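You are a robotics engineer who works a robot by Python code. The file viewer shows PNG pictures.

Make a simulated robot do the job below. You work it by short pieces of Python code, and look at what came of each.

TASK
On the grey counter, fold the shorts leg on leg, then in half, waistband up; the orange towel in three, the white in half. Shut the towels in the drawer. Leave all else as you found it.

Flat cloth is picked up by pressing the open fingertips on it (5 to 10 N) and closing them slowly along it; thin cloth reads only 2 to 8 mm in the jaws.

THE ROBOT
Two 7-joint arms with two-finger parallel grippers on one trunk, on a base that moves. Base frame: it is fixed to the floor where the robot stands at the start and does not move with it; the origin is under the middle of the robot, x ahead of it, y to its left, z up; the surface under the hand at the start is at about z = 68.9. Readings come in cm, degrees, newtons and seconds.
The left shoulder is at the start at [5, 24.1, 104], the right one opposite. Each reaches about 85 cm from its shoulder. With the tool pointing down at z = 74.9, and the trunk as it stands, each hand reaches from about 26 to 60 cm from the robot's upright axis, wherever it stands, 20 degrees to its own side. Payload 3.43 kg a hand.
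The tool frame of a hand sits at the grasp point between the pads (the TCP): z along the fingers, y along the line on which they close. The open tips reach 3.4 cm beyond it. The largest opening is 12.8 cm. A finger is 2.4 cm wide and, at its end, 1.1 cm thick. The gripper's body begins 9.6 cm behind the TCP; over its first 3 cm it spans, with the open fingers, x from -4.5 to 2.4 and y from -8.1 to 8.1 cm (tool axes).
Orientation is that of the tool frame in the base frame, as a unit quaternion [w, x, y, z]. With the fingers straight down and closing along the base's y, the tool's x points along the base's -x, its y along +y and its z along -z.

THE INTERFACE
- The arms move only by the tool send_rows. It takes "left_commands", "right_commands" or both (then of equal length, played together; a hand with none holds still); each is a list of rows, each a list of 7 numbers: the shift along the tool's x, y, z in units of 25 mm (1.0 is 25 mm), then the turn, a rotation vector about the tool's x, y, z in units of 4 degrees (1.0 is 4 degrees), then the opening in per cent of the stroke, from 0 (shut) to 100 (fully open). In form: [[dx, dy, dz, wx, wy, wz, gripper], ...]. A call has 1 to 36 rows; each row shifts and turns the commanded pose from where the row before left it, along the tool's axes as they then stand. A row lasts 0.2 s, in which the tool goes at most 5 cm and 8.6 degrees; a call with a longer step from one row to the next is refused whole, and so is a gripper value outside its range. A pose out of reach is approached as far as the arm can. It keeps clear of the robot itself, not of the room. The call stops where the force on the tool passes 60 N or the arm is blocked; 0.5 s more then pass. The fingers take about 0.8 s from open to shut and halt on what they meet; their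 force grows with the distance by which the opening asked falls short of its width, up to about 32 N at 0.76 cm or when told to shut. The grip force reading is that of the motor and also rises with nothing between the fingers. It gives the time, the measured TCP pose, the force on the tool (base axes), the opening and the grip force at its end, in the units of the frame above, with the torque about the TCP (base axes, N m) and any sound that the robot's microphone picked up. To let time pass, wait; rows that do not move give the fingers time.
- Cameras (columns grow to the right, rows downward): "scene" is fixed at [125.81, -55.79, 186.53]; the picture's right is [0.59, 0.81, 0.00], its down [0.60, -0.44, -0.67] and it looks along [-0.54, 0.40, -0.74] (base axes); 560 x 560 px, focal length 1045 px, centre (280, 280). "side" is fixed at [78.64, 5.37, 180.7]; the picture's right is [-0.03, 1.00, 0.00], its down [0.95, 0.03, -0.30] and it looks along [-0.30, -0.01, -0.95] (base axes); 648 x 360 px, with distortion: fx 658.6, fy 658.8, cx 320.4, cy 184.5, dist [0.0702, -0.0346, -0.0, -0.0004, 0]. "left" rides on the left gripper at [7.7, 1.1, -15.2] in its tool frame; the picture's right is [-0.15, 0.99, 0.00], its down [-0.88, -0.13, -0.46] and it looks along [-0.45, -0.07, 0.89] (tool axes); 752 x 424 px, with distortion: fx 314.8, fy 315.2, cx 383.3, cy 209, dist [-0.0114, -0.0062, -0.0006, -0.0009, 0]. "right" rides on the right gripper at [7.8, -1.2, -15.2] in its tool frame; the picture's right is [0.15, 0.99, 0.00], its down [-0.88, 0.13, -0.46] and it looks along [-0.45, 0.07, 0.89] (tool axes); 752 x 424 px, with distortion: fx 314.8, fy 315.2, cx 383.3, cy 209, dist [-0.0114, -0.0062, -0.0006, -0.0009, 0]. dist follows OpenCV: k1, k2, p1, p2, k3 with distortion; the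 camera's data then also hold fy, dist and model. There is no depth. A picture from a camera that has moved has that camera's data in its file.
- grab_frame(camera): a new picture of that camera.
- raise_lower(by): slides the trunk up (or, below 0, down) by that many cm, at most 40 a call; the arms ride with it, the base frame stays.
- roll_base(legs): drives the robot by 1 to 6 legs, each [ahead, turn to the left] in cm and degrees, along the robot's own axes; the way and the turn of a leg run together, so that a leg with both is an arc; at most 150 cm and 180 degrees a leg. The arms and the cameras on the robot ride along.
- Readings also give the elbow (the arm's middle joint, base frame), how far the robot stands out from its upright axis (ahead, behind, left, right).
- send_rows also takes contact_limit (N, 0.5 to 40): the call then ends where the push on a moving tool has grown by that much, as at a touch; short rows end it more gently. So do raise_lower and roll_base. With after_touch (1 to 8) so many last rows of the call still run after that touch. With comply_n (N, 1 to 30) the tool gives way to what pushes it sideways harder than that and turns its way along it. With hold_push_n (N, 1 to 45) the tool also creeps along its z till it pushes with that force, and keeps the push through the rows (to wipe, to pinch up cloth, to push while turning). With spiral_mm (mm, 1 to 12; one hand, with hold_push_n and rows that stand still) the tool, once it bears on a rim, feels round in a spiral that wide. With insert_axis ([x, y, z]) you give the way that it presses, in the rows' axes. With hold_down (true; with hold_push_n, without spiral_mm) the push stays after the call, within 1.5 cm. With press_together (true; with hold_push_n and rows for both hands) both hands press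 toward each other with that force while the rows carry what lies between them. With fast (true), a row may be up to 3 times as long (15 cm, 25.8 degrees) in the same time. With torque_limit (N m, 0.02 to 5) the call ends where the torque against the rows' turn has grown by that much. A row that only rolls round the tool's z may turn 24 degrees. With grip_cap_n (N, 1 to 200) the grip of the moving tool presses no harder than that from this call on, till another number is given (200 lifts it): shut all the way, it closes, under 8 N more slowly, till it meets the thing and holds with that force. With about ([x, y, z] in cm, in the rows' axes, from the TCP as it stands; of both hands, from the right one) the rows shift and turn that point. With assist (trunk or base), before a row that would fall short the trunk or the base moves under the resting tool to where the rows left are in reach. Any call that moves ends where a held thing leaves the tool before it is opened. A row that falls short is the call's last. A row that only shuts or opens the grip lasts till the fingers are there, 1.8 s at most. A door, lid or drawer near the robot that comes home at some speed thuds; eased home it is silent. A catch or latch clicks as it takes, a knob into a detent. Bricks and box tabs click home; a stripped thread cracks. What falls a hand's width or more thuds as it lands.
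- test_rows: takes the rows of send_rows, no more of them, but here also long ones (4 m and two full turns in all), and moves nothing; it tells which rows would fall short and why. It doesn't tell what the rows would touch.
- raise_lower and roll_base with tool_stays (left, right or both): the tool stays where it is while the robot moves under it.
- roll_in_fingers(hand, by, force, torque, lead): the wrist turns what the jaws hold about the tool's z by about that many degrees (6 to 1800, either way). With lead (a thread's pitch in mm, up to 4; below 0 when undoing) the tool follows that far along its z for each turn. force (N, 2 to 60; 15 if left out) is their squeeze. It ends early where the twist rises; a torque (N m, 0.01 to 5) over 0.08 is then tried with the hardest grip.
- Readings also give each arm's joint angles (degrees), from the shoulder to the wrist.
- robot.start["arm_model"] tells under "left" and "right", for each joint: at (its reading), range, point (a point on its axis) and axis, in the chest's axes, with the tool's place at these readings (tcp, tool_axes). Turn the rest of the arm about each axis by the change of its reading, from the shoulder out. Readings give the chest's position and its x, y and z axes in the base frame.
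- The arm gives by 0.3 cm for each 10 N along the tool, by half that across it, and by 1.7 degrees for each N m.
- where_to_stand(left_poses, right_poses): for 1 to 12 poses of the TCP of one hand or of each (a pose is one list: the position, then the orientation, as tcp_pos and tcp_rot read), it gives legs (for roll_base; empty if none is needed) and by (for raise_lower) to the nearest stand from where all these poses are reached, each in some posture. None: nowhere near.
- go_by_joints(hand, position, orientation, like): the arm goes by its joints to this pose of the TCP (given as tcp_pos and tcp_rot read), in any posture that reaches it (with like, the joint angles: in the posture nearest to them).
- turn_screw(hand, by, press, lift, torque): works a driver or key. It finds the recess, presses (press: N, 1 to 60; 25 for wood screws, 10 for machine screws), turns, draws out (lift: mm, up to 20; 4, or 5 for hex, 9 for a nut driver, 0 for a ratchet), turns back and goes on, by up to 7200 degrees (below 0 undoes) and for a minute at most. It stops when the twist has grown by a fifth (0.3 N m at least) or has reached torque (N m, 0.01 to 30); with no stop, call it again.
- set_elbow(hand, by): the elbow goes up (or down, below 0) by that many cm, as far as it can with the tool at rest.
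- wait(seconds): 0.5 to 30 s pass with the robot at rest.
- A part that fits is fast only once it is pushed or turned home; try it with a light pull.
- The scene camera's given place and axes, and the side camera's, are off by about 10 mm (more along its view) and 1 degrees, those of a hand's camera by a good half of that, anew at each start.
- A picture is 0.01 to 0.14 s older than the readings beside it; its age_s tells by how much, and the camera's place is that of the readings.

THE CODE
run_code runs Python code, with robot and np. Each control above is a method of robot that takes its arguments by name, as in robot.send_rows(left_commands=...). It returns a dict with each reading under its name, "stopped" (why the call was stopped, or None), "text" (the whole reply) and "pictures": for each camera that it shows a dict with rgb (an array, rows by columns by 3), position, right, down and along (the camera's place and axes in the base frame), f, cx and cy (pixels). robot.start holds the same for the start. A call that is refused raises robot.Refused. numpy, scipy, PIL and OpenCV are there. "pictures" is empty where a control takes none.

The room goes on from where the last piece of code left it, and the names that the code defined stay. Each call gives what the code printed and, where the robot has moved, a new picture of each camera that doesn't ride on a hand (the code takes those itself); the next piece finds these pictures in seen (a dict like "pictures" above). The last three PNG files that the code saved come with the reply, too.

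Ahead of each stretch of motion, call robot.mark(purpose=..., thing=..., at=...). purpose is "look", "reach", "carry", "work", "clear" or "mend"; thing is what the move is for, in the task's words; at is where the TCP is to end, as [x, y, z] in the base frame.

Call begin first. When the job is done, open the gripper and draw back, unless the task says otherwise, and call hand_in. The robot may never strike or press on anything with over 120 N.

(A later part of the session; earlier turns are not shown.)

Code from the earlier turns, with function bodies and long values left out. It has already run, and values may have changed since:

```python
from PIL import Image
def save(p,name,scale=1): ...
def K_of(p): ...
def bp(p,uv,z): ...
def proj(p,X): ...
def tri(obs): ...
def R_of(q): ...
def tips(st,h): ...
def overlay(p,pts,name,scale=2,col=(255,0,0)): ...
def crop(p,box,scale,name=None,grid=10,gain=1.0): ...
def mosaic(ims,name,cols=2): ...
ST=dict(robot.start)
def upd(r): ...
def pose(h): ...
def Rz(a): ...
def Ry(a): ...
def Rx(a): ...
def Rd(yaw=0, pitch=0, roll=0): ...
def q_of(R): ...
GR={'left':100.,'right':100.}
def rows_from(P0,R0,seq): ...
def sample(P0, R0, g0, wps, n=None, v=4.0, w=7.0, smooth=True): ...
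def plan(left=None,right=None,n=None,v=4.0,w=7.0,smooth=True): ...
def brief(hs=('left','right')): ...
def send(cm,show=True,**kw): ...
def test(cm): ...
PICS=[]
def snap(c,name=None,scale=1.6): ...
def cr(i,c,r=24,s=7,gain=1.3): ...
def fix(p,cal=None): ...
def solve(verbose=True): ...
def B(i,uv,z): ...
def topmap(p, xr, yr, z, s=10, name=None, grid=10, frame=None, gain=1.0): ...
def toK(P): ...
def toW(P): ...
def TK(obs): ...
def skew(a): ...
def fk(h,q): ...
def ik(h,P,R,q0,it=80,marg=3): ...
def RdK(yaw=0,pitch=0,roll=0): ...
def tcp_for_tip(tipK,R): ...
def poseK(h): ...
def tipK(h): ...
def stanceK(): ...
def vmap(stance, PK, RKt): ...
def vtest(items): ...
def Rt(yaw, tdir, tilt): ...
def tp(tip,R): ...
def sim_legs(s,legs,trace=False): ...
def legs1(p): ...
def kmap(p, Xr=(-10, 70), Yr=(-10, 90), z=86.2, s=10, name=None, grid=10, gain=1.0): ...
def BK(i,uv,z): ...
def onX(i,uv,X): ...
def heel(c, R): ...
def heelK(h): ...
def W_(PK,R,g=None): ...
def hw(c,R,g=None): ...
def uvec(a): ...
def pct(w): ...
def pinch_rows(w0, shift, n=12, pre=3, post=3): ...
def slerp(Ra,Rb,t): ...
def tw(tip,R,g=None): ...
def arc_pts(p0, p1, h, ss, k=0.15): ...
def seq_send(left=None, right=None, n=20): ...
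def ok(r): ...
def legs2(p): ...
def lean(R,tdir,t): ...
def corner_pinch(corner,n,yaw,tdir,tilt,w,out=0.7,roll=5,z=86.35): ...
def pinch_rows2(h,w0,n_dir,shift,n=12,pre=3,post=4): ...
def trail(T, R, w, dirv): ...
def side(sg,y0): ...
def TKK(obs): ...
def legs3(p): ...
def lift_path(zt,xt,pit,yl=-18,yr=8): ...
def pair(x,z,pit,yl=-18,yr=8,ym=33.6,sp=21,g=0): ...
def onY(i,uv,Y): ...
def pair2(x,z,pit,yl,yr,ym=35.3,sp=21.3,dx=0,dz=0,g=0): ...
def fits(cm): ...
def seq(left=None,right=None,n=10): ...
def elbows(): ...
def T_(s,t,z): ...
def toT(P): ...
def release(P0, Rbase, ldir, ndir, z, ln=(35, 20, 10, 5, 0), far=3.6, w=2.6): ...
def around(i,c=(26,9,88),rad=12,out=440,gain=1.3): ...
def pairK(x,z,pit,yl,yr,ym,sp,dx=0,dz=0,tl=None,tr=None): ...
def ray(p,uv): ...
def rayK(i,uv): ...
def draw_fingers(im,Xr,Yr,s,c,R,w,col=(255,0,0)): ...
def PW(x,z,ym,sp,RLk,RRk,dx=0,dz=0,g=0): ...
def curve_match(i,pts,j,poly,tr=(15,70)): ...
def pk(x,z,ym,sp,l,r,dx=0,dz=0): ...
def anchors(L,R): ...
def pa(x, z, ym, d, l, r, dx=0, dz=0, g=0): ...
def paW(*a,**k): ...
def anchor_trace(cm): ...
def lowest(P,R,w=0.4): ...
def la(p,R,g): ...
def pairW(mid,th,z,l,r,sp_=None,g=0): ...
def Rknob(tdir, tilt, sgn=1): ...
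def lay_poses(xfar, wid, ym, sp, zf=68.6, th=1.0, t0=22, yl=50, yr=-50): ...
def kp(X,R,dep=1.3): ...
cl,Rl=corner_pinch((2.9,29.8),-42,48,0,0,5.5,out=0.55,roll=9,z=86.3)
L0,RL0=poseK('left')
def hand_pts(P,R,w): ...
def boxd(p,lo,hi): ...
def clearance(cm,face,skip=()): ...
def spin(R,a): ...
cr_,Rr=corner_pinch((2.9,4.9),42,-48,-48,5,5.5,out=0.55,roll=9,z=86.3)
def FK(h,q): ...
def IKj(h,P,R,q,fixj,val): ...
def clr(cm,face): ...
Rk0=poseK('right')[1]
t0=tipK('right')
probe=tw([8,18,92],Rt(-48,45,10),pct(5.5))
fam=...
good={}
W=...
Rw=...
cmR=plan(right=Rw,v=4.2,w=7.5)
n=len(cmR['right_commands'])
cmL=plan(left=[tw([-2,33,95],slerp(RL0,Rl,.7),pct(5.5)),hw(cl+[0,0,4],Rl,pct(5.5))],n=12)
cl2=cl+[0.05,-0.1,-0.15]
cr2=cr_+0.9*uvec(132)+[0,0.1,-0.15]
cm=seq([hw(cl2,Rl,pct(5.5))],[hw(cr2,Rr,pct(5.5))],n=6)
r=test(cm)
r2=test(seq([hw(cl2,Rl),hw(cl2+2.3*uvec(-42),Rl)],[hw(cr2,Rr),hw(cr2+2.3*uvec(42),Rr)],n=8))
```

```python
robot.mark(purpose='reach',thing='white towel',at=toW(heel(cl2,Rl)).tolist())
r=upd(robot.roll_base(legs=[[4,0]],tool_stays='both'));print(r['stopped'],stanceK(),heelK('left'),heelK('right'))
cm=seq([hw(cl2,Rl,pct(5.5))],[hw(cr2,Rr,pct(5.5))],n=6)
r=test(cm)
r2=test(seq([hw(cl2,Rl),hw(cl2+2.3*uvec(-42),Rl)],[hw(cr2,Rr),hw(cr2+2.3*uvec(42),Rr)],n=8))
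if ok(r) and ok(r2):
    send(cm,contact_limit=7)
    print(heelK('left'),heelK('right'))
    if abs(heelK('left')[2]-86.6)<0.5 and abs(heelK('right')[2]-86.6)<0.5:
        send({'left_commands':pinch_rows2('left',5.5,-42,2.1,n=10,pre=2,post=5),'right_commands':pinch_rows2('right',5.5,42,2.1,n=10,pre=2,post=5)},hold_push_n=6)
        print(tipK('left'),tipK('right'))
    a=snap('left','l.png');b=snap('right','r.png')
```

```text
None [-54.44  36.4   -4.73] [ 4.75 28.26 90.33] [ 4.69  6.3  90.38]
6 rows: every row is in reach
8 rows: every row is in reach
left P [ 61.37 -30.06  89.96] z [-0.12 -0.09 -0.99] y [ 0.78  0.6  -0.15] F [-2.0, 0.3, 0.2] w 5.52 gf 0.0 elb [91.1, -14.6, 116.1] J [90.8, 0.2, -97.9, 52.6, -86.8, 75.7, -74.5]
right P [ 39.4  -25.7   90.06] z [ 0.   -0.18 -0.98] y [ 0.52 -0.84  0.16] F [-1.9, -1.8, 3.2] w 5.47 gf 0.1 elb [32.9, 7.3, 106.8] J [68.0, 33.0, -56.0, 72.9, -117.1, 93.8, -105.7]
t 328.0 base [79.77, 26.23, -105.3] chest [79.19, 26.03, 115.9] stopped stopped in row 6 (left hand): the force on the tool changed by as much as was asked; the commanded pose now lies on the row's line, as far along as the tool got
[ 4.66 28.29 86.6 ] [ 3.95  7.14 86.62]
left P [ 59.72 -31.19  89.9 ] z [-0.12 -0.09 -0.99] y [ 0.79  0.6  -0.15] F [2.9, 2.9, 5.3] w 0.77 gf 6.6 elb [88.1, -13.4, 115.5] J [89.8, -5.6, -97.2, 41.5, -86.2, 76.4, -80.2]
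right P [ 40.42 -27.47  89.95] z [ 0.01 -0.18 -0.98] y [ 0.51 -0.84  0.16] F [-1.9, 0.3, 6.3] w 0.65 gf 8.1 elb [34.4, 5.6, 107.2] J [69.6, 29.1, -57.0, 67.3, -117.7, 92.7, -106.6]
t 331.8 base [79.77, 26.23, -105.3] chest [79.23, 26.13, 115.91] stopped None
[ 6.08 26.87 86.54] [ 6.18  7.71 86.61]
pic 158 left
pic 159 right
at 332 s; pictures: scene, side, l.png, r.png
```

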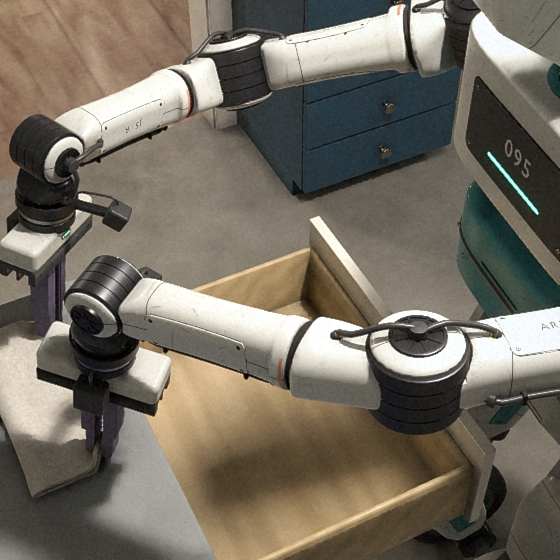

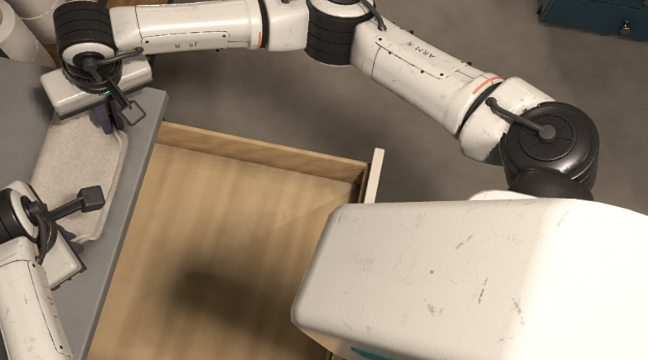

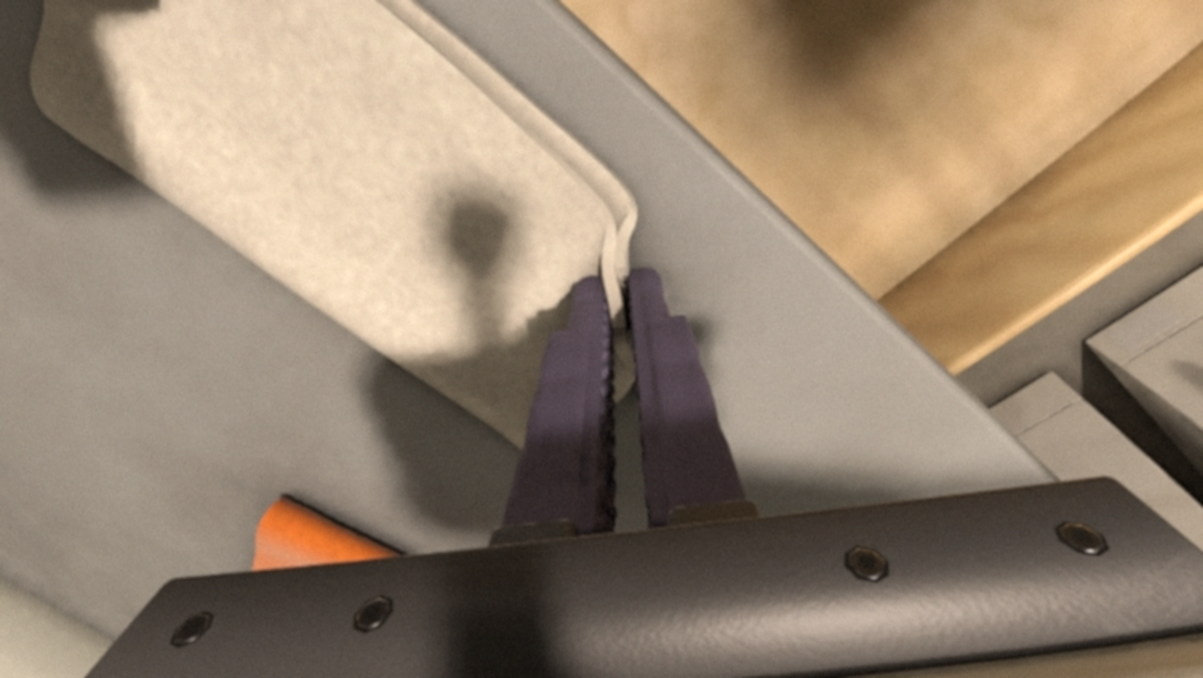

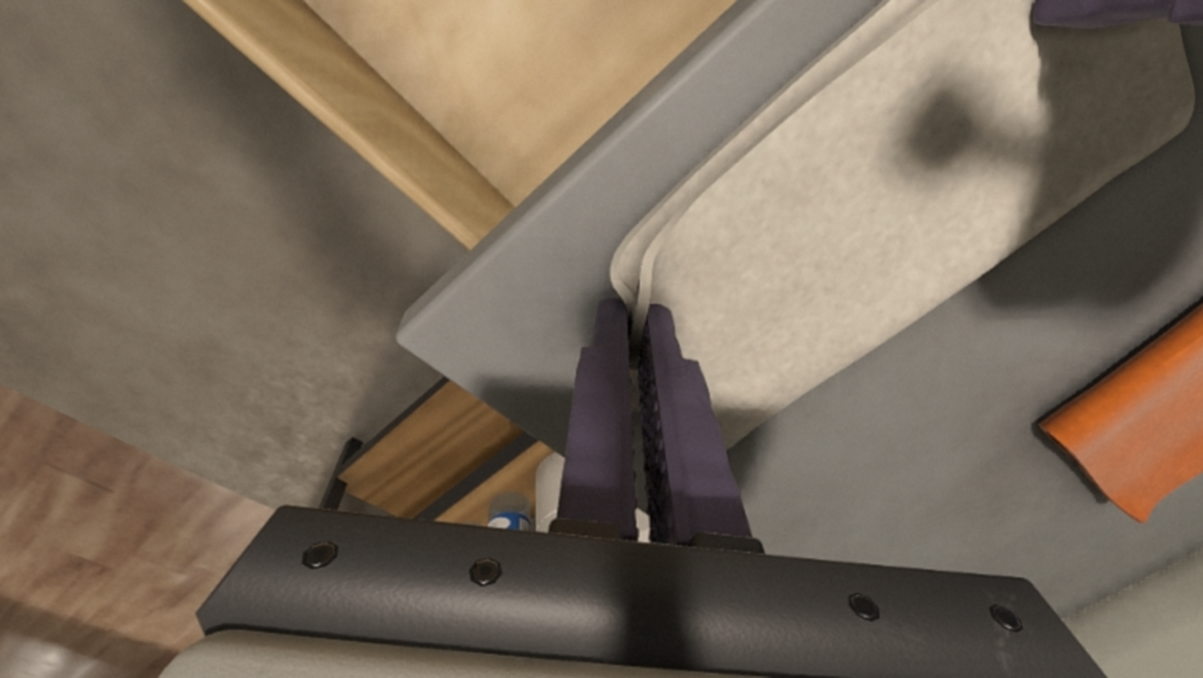

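```python
gL,gR=tipK('left'),tipK('right');sp=np.linalg.norm((gL-gR)[:2])-0.2;ym0=(gL[1]+gR[1])/2
RLc=lean(Rd(52),-38,12);RRc=lean(Rd(-52),38,12)
prof=[(6.3,90.5,ym0),(4.5,96,ym0+1),(-1.5,97.5,21),(-6.5,93,23.3),(-7,85,23.5),(-5.5,80.5,23.5)]
RL0=poseK('left')[1];RR0=poseK('right')[1]
ws=[pairW((x,y),0,z,slerp(RL0,RLc,min(1,(k+1)/2)),slerp(RR0,RRc,min(1,(k+1)/2))) for k,(x,z,y) in enumerate(prof)]
cm=seq([w[0] for w in ws],[w[1] for w in ws],n=22)
r=test(cm);clearance(cm,-35.4)
if ok(r):
    robot.mark(purpose='carry',thing='white towel',at=toW([-10.7,33,74.3]).tolist())
    send(cm);print(tipK('left'),tipK('right'))
    a=snap('left','l.png');b=snap('right','r.png');c=snap('scene');d=snap('side')
```

```text
22 rows: every row is in reach
{('left', 'slab'): (1.0, 1), ('right', 'slab'): (0.9, 1)}
left P [ 67.83 -20.83  83.47] z [-0.16 -0.14 -0.98] y [ 0.73  0.65 -0.21] F [0.9, 1.9, -1.3] w 0.72 gf 5.4 elb [100.5, -16.2, 114.6] J [88.7, 17.8, -105.2, 93.3, -101.2, 65.9, -44.1]
right P [ 48.4  -17.11  83.65] z [ 0.09 -0.18 -0.98] y [ 0.45 -0.87  0.2 ] F [-0.6, -2.0, 0.0] w 0.62 gf 7.8 elb [29.8, 12.3, 105.1] J [61.6, 43.1, -68.6, 99.8, -111.7, 83.0, -80.7]
t 337.2 base [79.77, 26.23, -105.3] chest [79.17, 26.02, 115.83] stopped None
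[-5.42 32.86 80.15] [-5.53 13.94 80.32]
pic 160 left
pic 161 right
pic 162 scene
pic 163 side
at 338 s; pictures: scene, side, l.png, r.png
```

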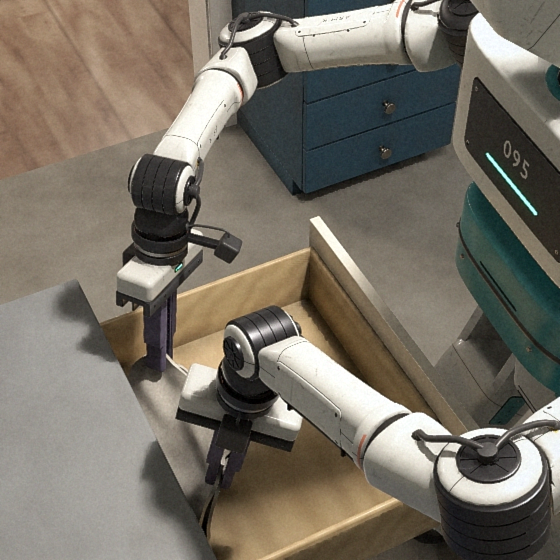

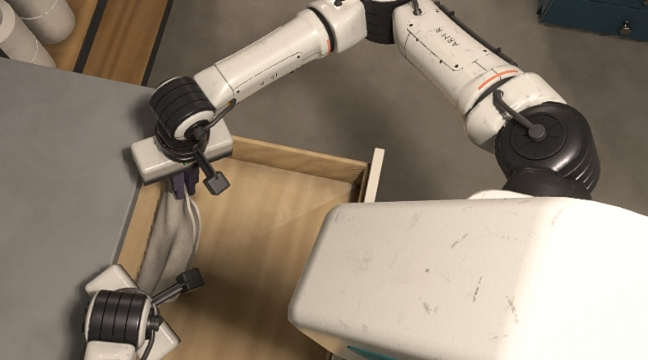

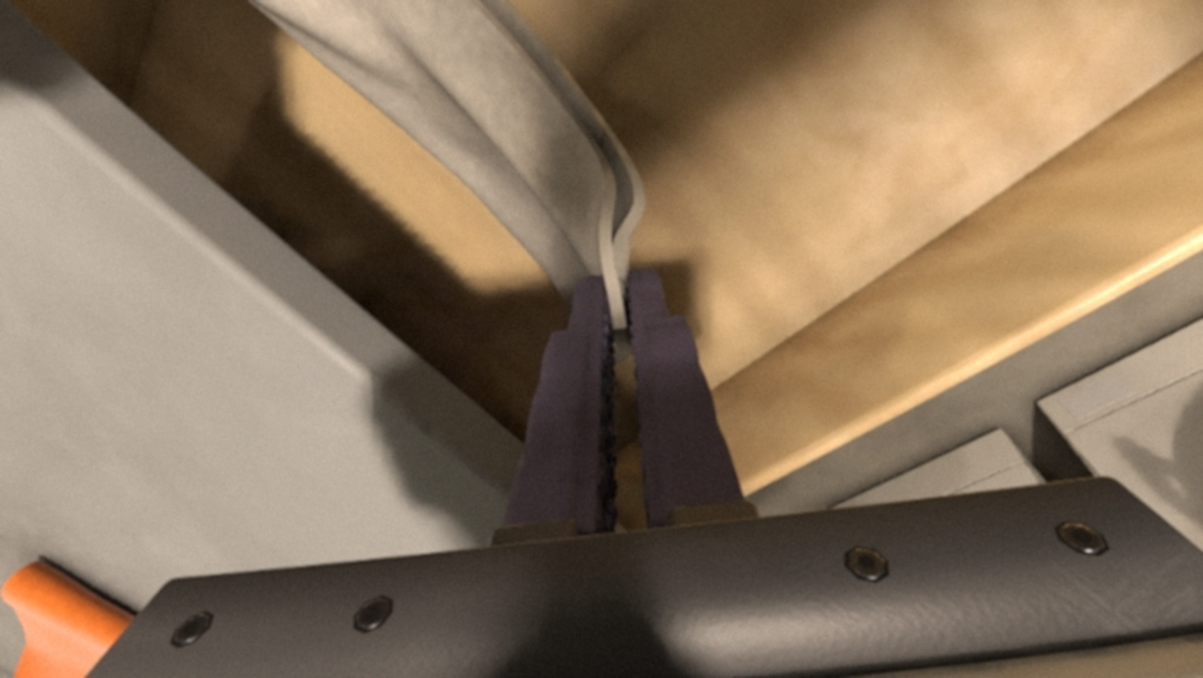

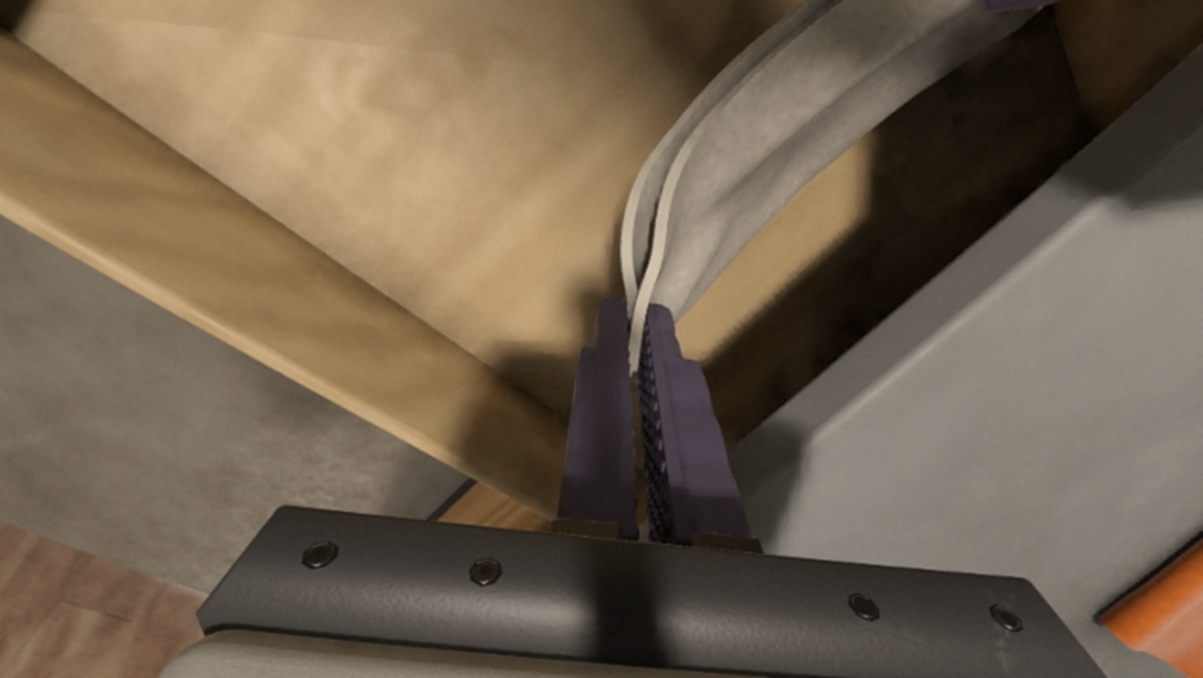

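```python
E=curve_match(161,[np.array(q)/1.6 for q in [(690,300),(750,238),(800,192),(850,147),(900,108),(960,66),(1030,20)]],160,np.array([(570,300),(500,215),(420,142),(340,82),(290,38),(252,2)])/1.6,tr=(15,45))
E=curve_match(161,[np.array(q)/1.6 for q in [(640,180),(680,115),(740,55),(790,12)]],160,np.array([(640,200),(620,150),(560,65),(510,3)])/1.6,tr=(15,45))
Image.fromarray(crop(PICS[162],(130,330,280,560),4,grid=20,gain=1.6)).save('a.png')
Image.fromarray(crop(PICS[163],(100,160,260,340),5,grid=20,gain=1.3)).save('b.png')
```

```text
[431.25 187.5 ] [ 0.97 16.11 71.12] 0.1 [215.14  53.24]
[468.75 148.75] [-1.43 20.8  74.67] 0.2 [248.55  78.21]
[500. 120.] [-3.48 23.19 78.18] 0.1 [262.4   88.67]
[531.25  91.88] [-4.44 25.19 79.91] 0.1 [281.79 106.42]
[562.5  67.5] [-6.1  25.82 83.03] 0.2 [278.98 104.01]
[600.    41.25] [-7.83 25.77 86.34] 0.3 [258.44  85.68]
[643.75  12.5 ] [-8.64 26.2  88.17] 4.0 [250.08  84.43]
[400.  112.5] [-5.62 18.96 67.6 ] 22.2 [301.2  15.4]
[425.    71.88] [-8.72 21.9  74.79] 4.5 [315.26   4.66]
[462.5   34.38] [-7.32 26.91 70.3 ] 0.0 [373.06  73.32]
[493.75   7.5 ] [-9.83 26.   79.59] 0.6 [351.4   41.61]
at 338 s; pictures: a.png, b.png
```

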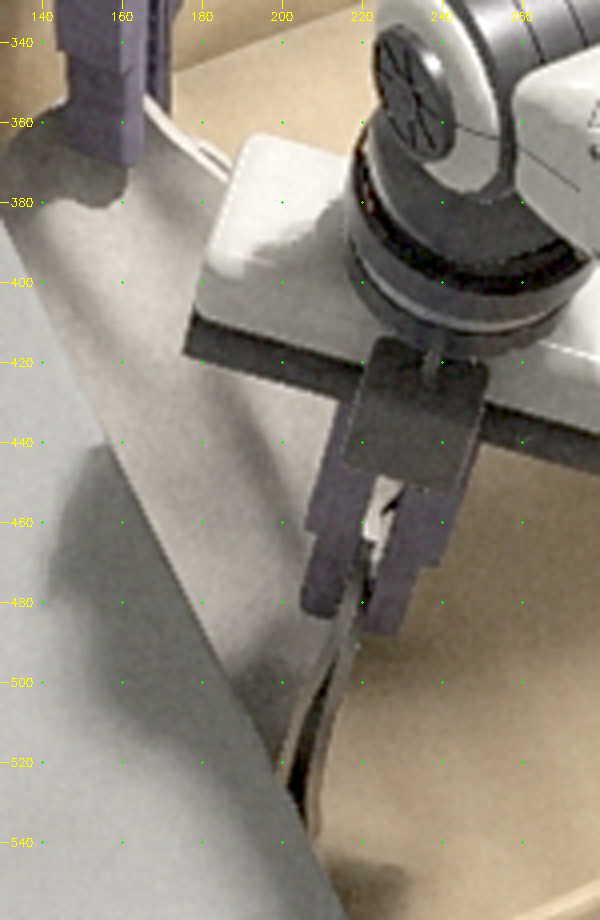

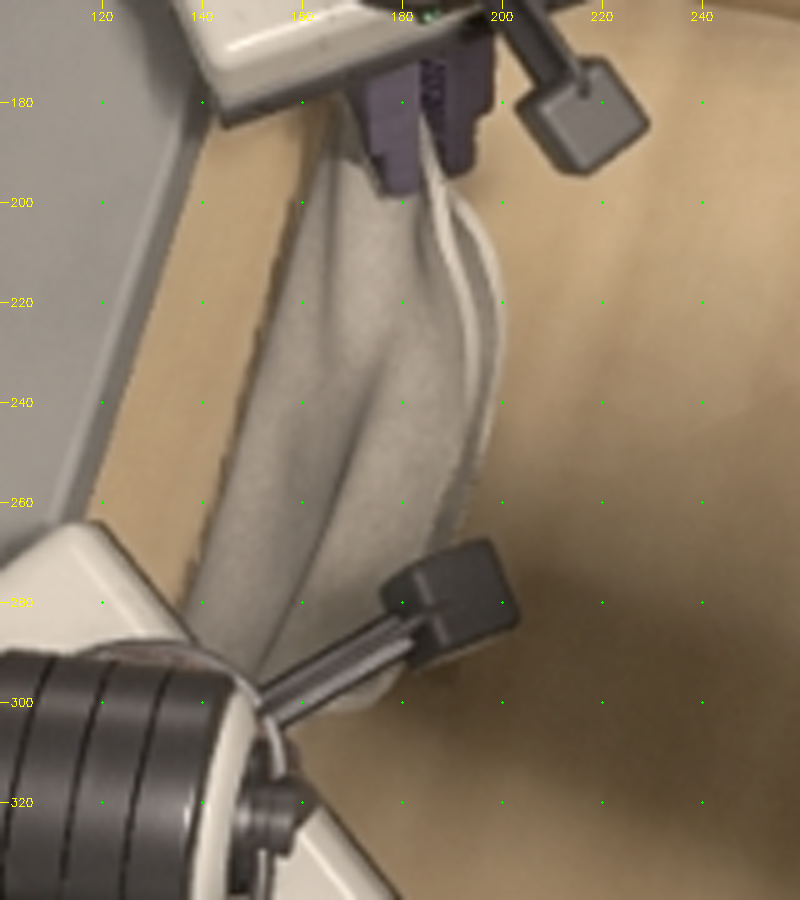

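```python
prof=[(-6.0,77.2),(-8.2,73.6),(-10.6,70.8)]
ws=[pairW((x,23.45),0,z,lean(Rd(50),-38,t),lean(Rd(-50),38,t)) for (x,z),t in zip(prof,(14,16,18))]
cm=seq([w[0] for w in ws],[w[1] for w in ws],n=10)
r=test(cm);clearance(cm,-35.4)
if ok(r):
    send(cm);print(tipK('left'),tipK('right'))
    a=snap('left','l.png');b=snap('right','r.png');d=snap('side')
    mosaic([kmap(PICS[i],(-20,6),(6,41),69.6,19,None,2,1.4) for i in (a['id'],b['id'],d['id'])],'m.png',2)
```

```text
10 rows: every row is in reach
{('left', 'wallL'): (2.1, 10), ('left', 'slab'): (3.4, 7), ('left', 'floor'): (1.8, 10), ('right', 'wallR'): (2.1, 10), ('right', 'slab'): (3.4, 7), ('right', 'floor'): (1.8, 10)}
left P [ 69.14 -15.45  74.03] z [-0.23 -0.2  -0.95] y [ 0.73  0.6  -0.31] F [1.8, -0.3, -0.2] w 0.72 gf 5.8 elb [101.5, -15.5, 108.9] J [78.0, 19.2, -112.9, 102.0, -125.5, 57.8, -28.0]
right P [ 49.22 -11.81  74.06] z [ 0.14 -0.28 -0.95] y [ 0.47 -0.83  0.31] F [-1.3, -1.6, 1.2] w 0.62 gf 7.1 elb [28.4, 18.6, 101.8] J [46.6, 51.0, -72.6, 107.9, -124.6, 64.0, -78.6]
t 339.9 base [79.77, 26.23, -105.3] chest [79.18, 26.02, 115.83] stopped None
[-10.68  32.96  70.79] [-10.6   14.    70.83]
pic 164 left
pic 165 right
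pic 166 side
at 340 s; pictures: scene, side, l.png, r.png, m.png
```

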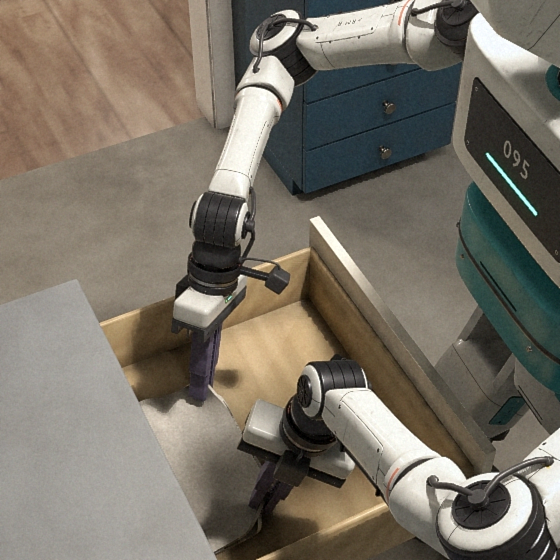

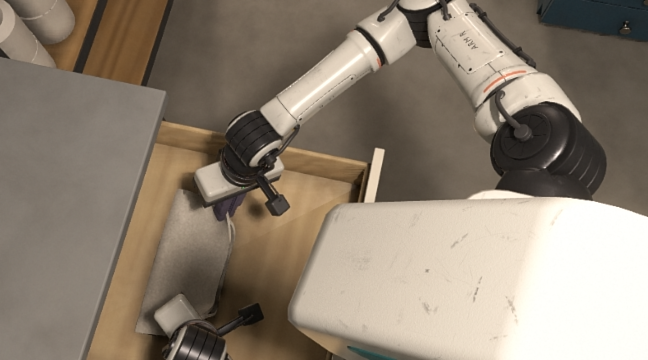

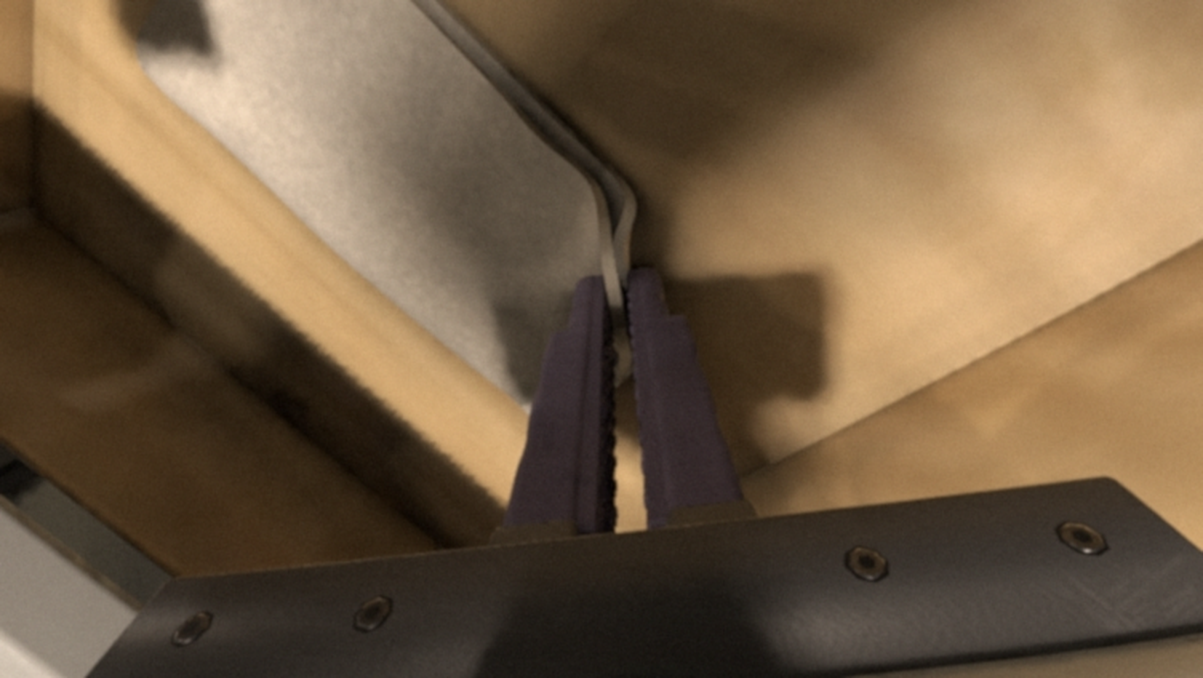

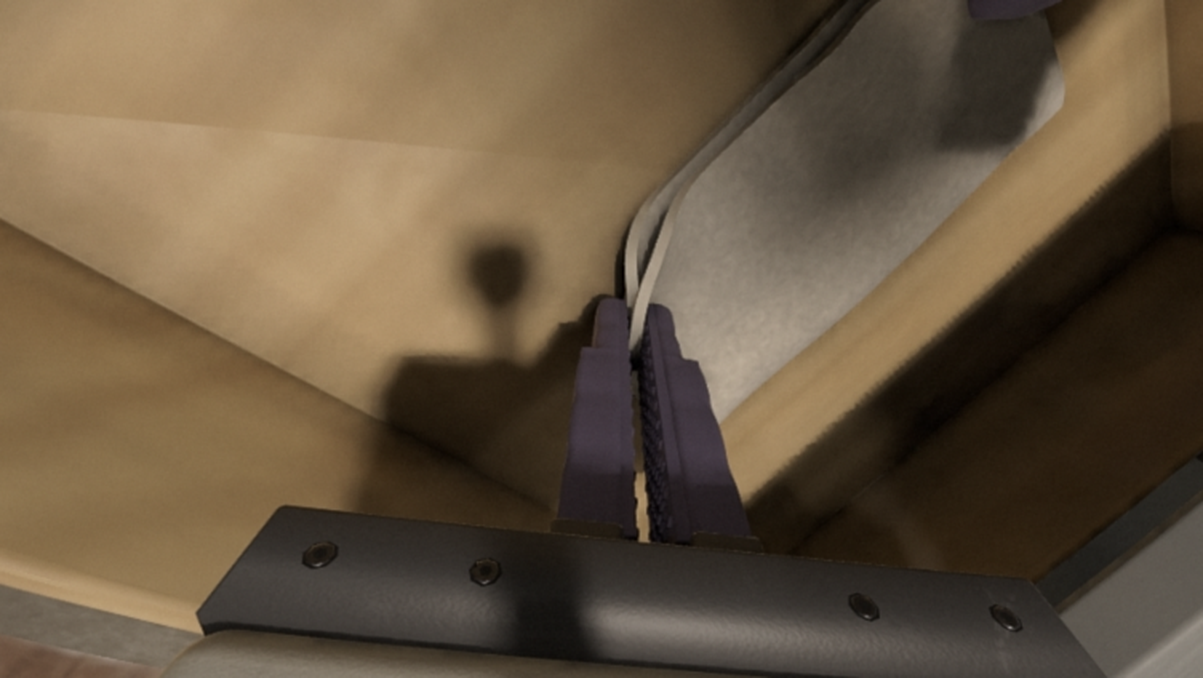

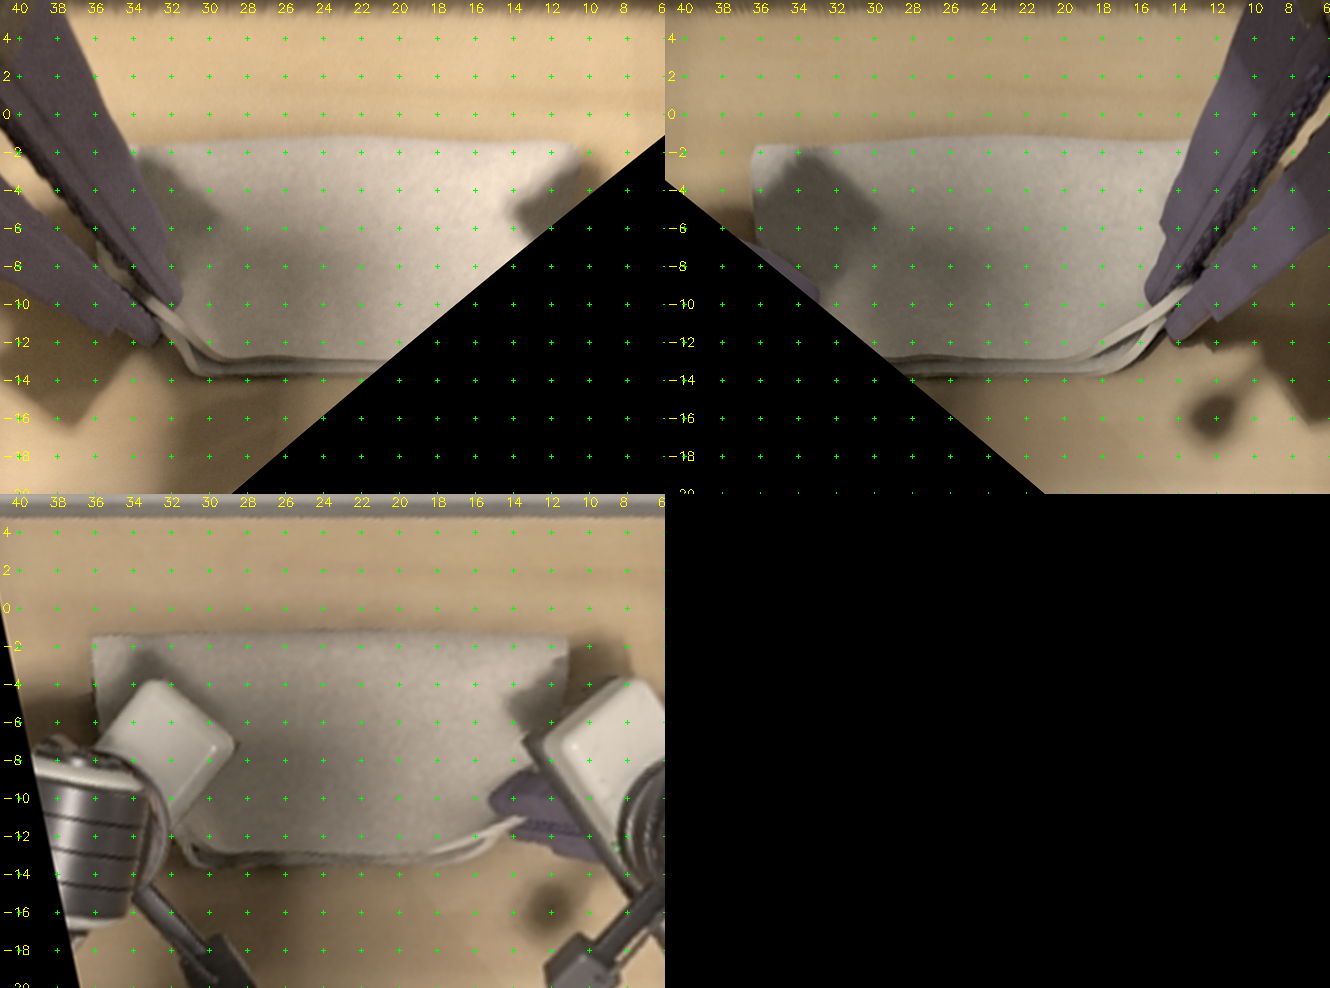

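```python
L0=tipK('left');R0=tipK('right')
Rwall=Rt(0,0,6)
Lw=release(L0,Rd(50),-38,-40,69.9,ln=(18,13,7,2,0),far=3.6)+[tw([-17,38,82],Rt(30,0,3),pct(4)),tw([-21.5,44.2,83],Rwall,pct(4))]
Rw=release(R0,Rd(-50),38,40,69.9,ln=(18,13,7,2,0),far=3.6)+[tw([-13,11,84],Rt(-48,20,4),pct(5)),tw([-8,12,96],Rt(-44,15,12),pct(6))]
cm=seq(Lw,Rw,24)
r=test(cm);clearance(cm,-35.4)
if ok(r):
    robot.mark(purpose='clear',thing='white towel',at=Lw[-1][0].tolist())
    send(cm);print(tipK('left'),tipK('right'))
    a=snap('left','l.png');b=snap('right','r.png');d=snap('side')
    mosaic([kmap(PICS[i],(-20,6),(6,41),69.6,19,None,2,1.4) for i in (b['id'],d['id'])]+[kmap(a,(-34,-8),(28,54),78.6,19,None,2,1.2)],'m.png',2)
```

```text
27 rows: every row is in reach
{('left', 'wallL'): (2.2, 1), ('left', 'slab'): (4.9, 8), ('left', 'floor'): (1.1, 8), ('right', 'wallR'): (2.2, 1), ('right', 'slab'): (4.9, 10), ('right', 'floor'): (1.1, 8)}
left P [81.46 -7.2  86.34] z [-0.02 -0.1  -0.99] y [ 0.98 -0.18 -0.  ] F [-0.5, 1.2, 1.3] w 4.03 gf 0.0 elb [108.7, -15.2, 118.9] J [98.1, 32.9, -111.7, 133.0, -103.1, 74.2, -73.4]
right P [ 47.16 -14.28  99.3 ] z [ 0.02 -0.21 -0.98] y [ 0.57 -0.8   0.18] F [-1.2, -0.9, -0.8] w 5.98 gf 0.1 elb [28.3, 11.7, 111.5] J [76.6, 46.1, -60.7, 109.6, -100.3, 102.2, -82.2]
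t 345.8 base [79.77, 26.23, -105.3] chest [79.17, 26.01, 115.85] stopped None
[-21.52  44.19  82.96] [-7.95 11.96 95.97]
pic 167 left
pic 168 right
pic 169 side
at 346 s; pictures: scene, side, l.png, r.png, m.png
```

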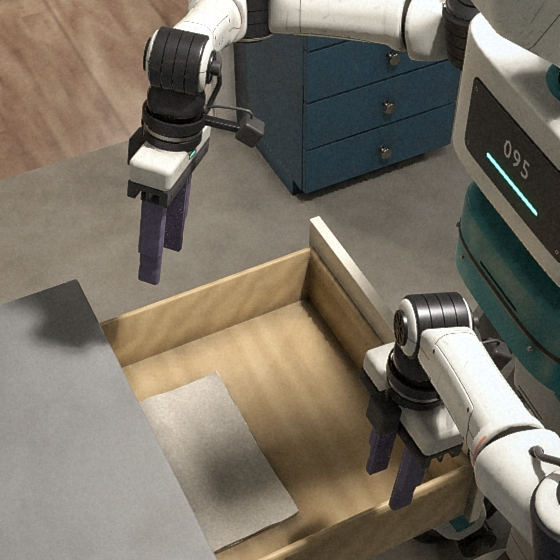

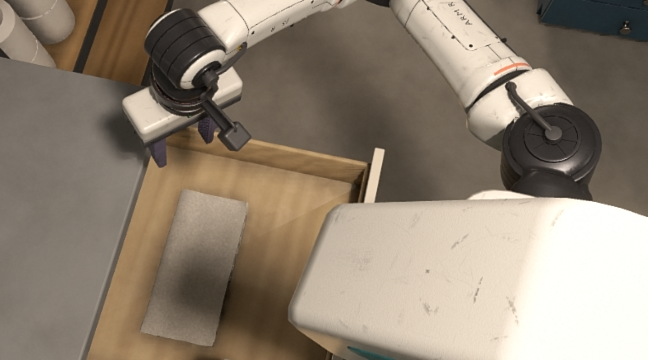

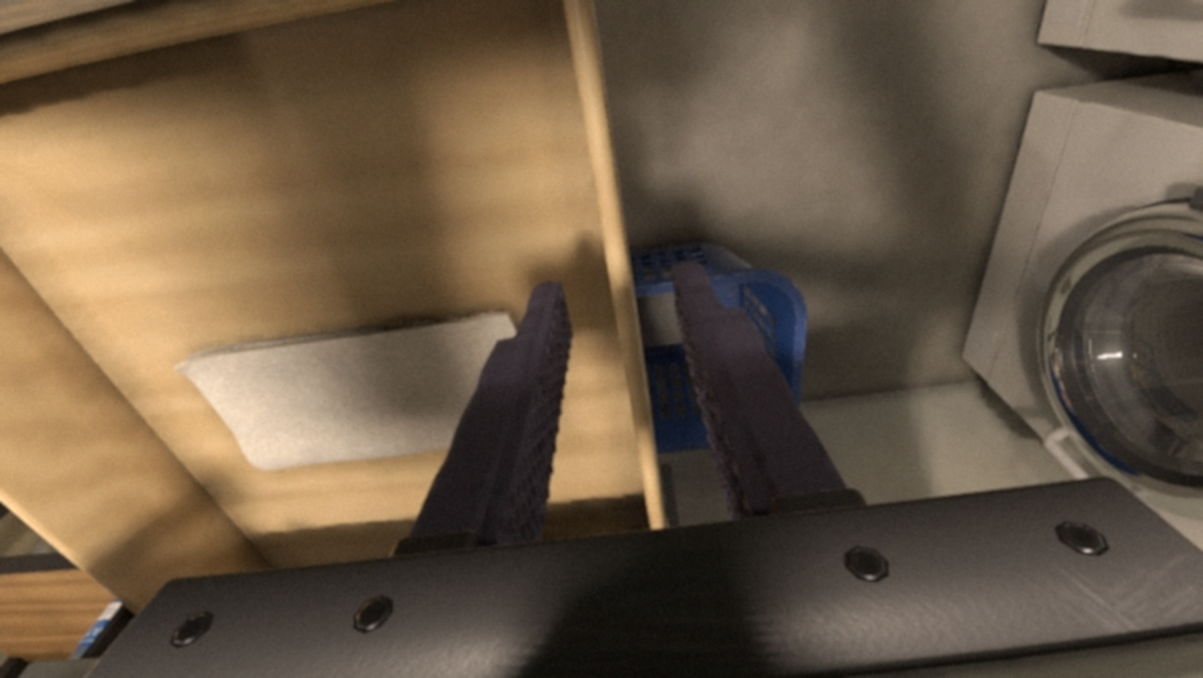

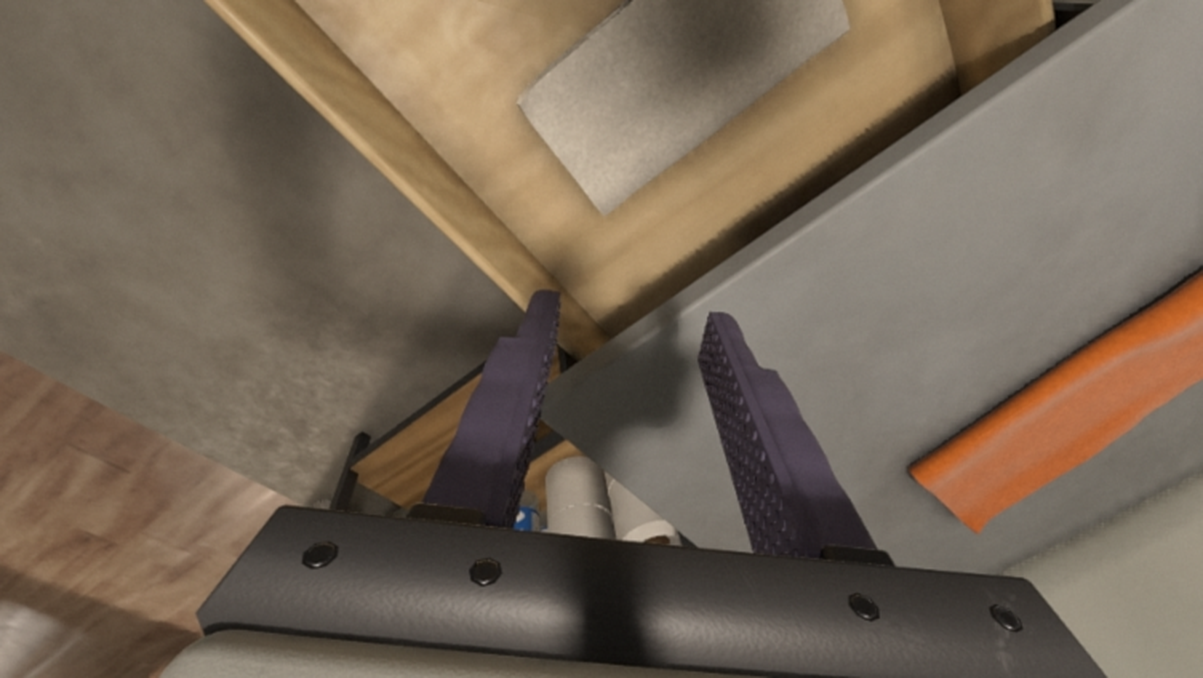

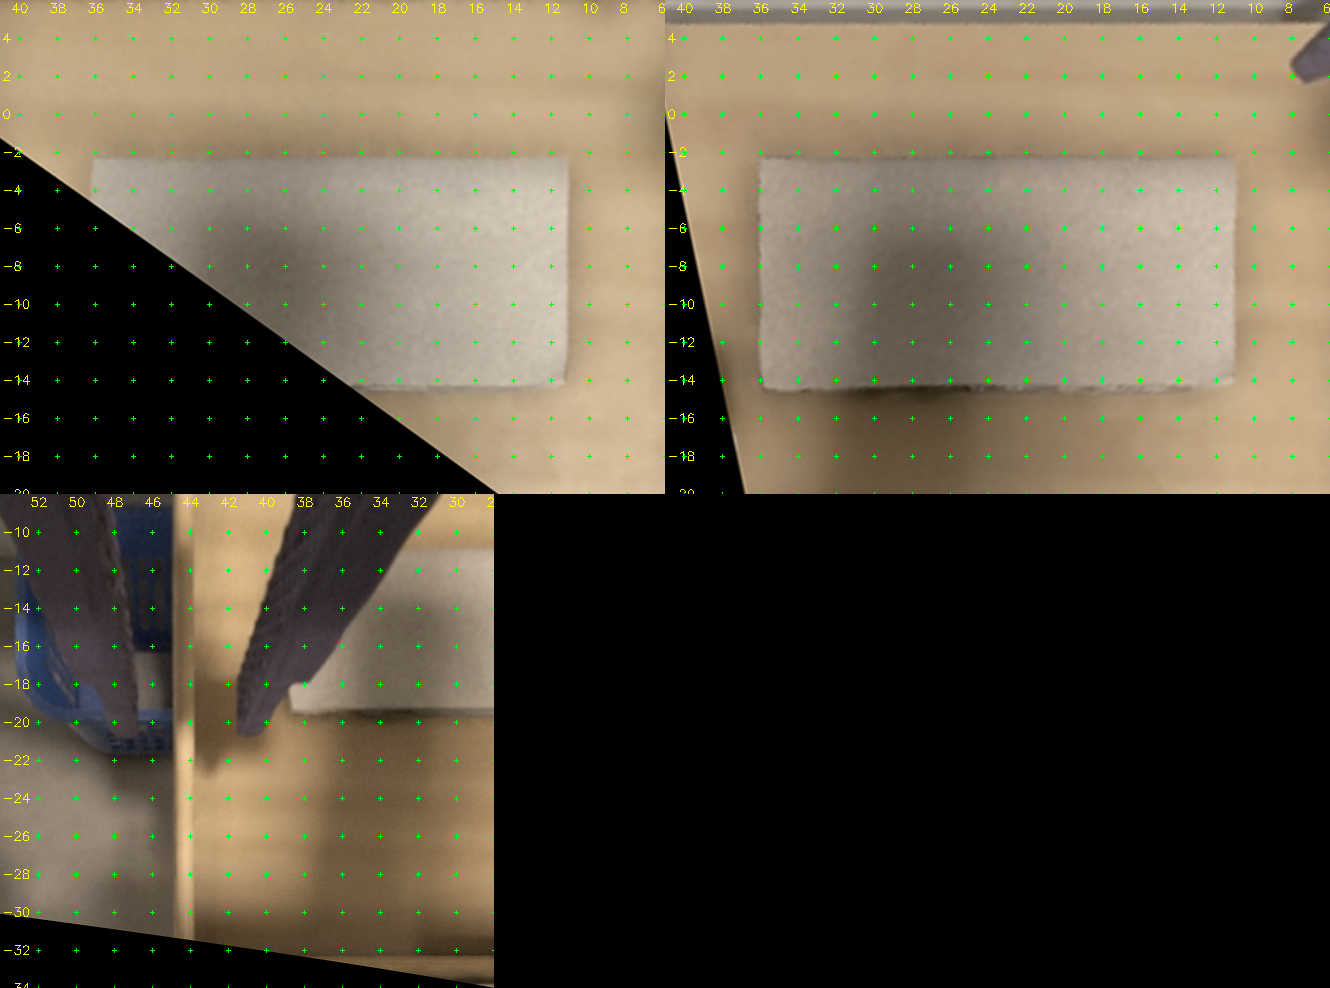

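```python
gw=np.array([-21.5,44.35,76.4])
cm=seq([tw(gw,Rwall,pct(3.6))],None,n=6)
r=test(cm);clearance(cm,-35.4)
if ok(r):
    robot.mark(purpose='reach',thing='drawer',at=tw(gw,Rwall)[0].tolist())
    send(cm,show=False)
    send({'left_commands':[[0,0,0,0,0,0,0]]})
    if 0.5<ST['left_width']<1.6:
        P0,R0=poseK('left')
        n=12;wt=np.ones(n);wt[:3]=[.25,.55,.85];wt[-3:]=[.85,.55,.25];wt*=13.3/wt.sum()
        v=R0.T@np.array([1.,0,0])/2.5
        cm={'left_commands':[[*map(float,v*s),0,0,0,0] for s in wt]}
        if ok(test(cm)):
            robot.mark(purpose='work',thing='drawer',at=toW(P0+[13.3,0,0]).tolist())
            send(cm,comply_n=10);print(poseK('left')[0]-P0)
    d=snap('side');kmap(d,(-28,6),(0,46),69.6,19,'m.png',2,1.4)
```

```text
6 rows: every row is in reach
{('left', 'wallL'): (1.1, 6)}
left P [81.35 -7.2  79.74] z [-0.02 -0.1  -0.99] y [ 0.98 -0.18 -0.  ] F [-4.7, -0.1, 0.7] w 0.89 gf 31.8 elb [107.5, -15.6, 114.7] J [89.5, 30.6, -117.7, 128.3, -114.8, 70.4, -71.7]
t 348.6 base [79.76, 26.23, -105.3] chest [79.13, 26.02, 115.85] stopped None
12 rows: every row is in reach
left P [ 78.93 -20.09  79.74] z [-0.02 -0.09 -1.  ] y [ 0.98 -0.18 -0.  ] F [-4.2, 2.2, -2.4] w 0.89 gf 32.2 elb [106.9, -15.7, 115.1] J [90.1, 29.6, -113.5, 102.5, -100.8, 66.1, -99.1]
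t 351.4 base [79.77, 26.23, -105.3] chest [79.15, 26.03, 115.85] stopped None
[13.12 -0.01  0.  ]
pic 170 side
at 351 s; pictures: scene, side, m.png
```

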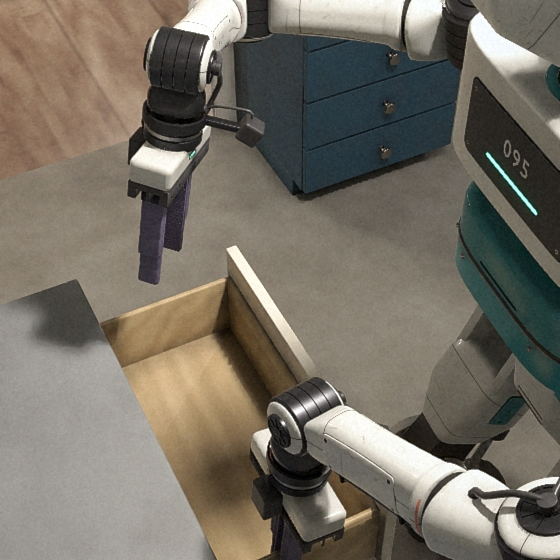

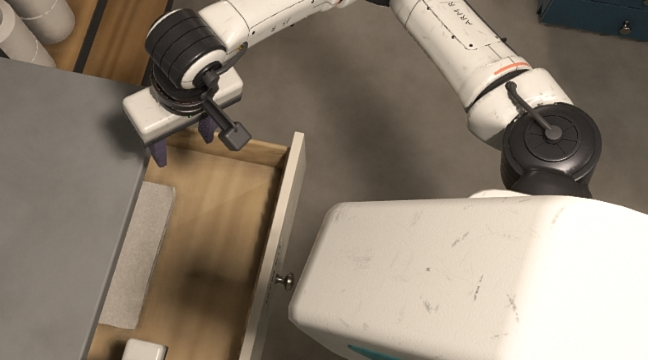

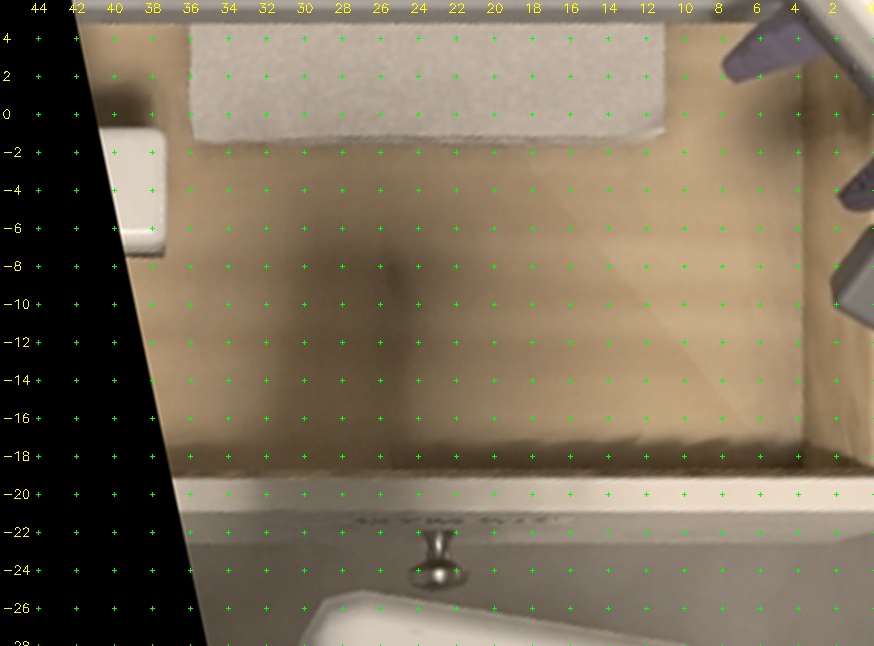

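```python
FACE=-22.3
robot.mark(purpose='clear',thing='drawer',at=toW([-5,44,100]).tolist())
send({'left_commands':[[0,0,0,0,0,0,pct(3.6)]]},show=False)
cm=seq([tw([-8.4,44.3,83],Rt(8,0,7),pct(4)),tw([-7.5,44,91],Rt(30,0,10),pct(5)),tw([-4,43.5,97],Rt(52,0,14),pct(6.2))],None,n=9)
r=test(cm);clearance(cm,FACE)
if ok(r): send(cm)
for legs in ([[13,4.7]],[[14,4.7]],[[13.5,7]]):
    S2=tuple(sim_legs(tuple(stanceK()),legs))
    cl,Rl=corner_pinch((23.5,48),-30,60,0,20,6.2,roll=0);cr_,Rr=corner_pinch((28.2,20.7),50,-40,15,22,6.2,roll=0)
    it=[(S2,tp([10,45,98],Rl),tp([10,18,98],Rr)),(S2,(heel(cl+[0,0,5],Rl),Rl),(heel(cr_+[0,0,5],Rr),Rr)),(S2,(heel(cl+2.4*uvec(-30),Rl),Rl),(heel(cr_+2.4*uvec(50),Rr),Rr)),(S2,tp([15,42,101],Rl),tp([17,20,101],Rr))]
    for x,z,t,o in ((0,100,10,0),(-7,92,8,0),(-6,80,10,0),(-9,75.5,6,0),(-12.3,71.6,0,0),(-14.5,70.6,-8,2.6),(-13,86,-3,2.6)):
        it.append((S2,tp([x,23.5+10.6+o,z],lean(Rd(50),-20,t)),tp([x,23.5-10.6-o,z],lean(Rd(-50),20,t))))
    print(np.round(S2,1),end=' ');vtest(it)
```

```text
10 rows: every row is in reach
{('left', 'wallL'): (1.1, 1)}
left P [ 77.9  -23.83 100.38] z [-0.04 -0.25 -0.97] y [ 0.74  0.64 -0.2 ] F [-0.6, 1.6, 0.0] w 6.29 gf 0.1 elb [108.7, -14.0, 124.8] J [109.9, 32.4, -100.6, 105.2, -88.0, 82.7, -50.9]
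t 355.2 base [79.77, 26.23, -105.3] chest [79.18, 26.02, 115.83] stopped None
[-41.4  35.9  -0. ] every row is in reach
[-40.4  35.8  -0. ] every row is in reach
[-40.9  36.1   2.3] every row is in reach
at 355 s; pictures: scene, side
```

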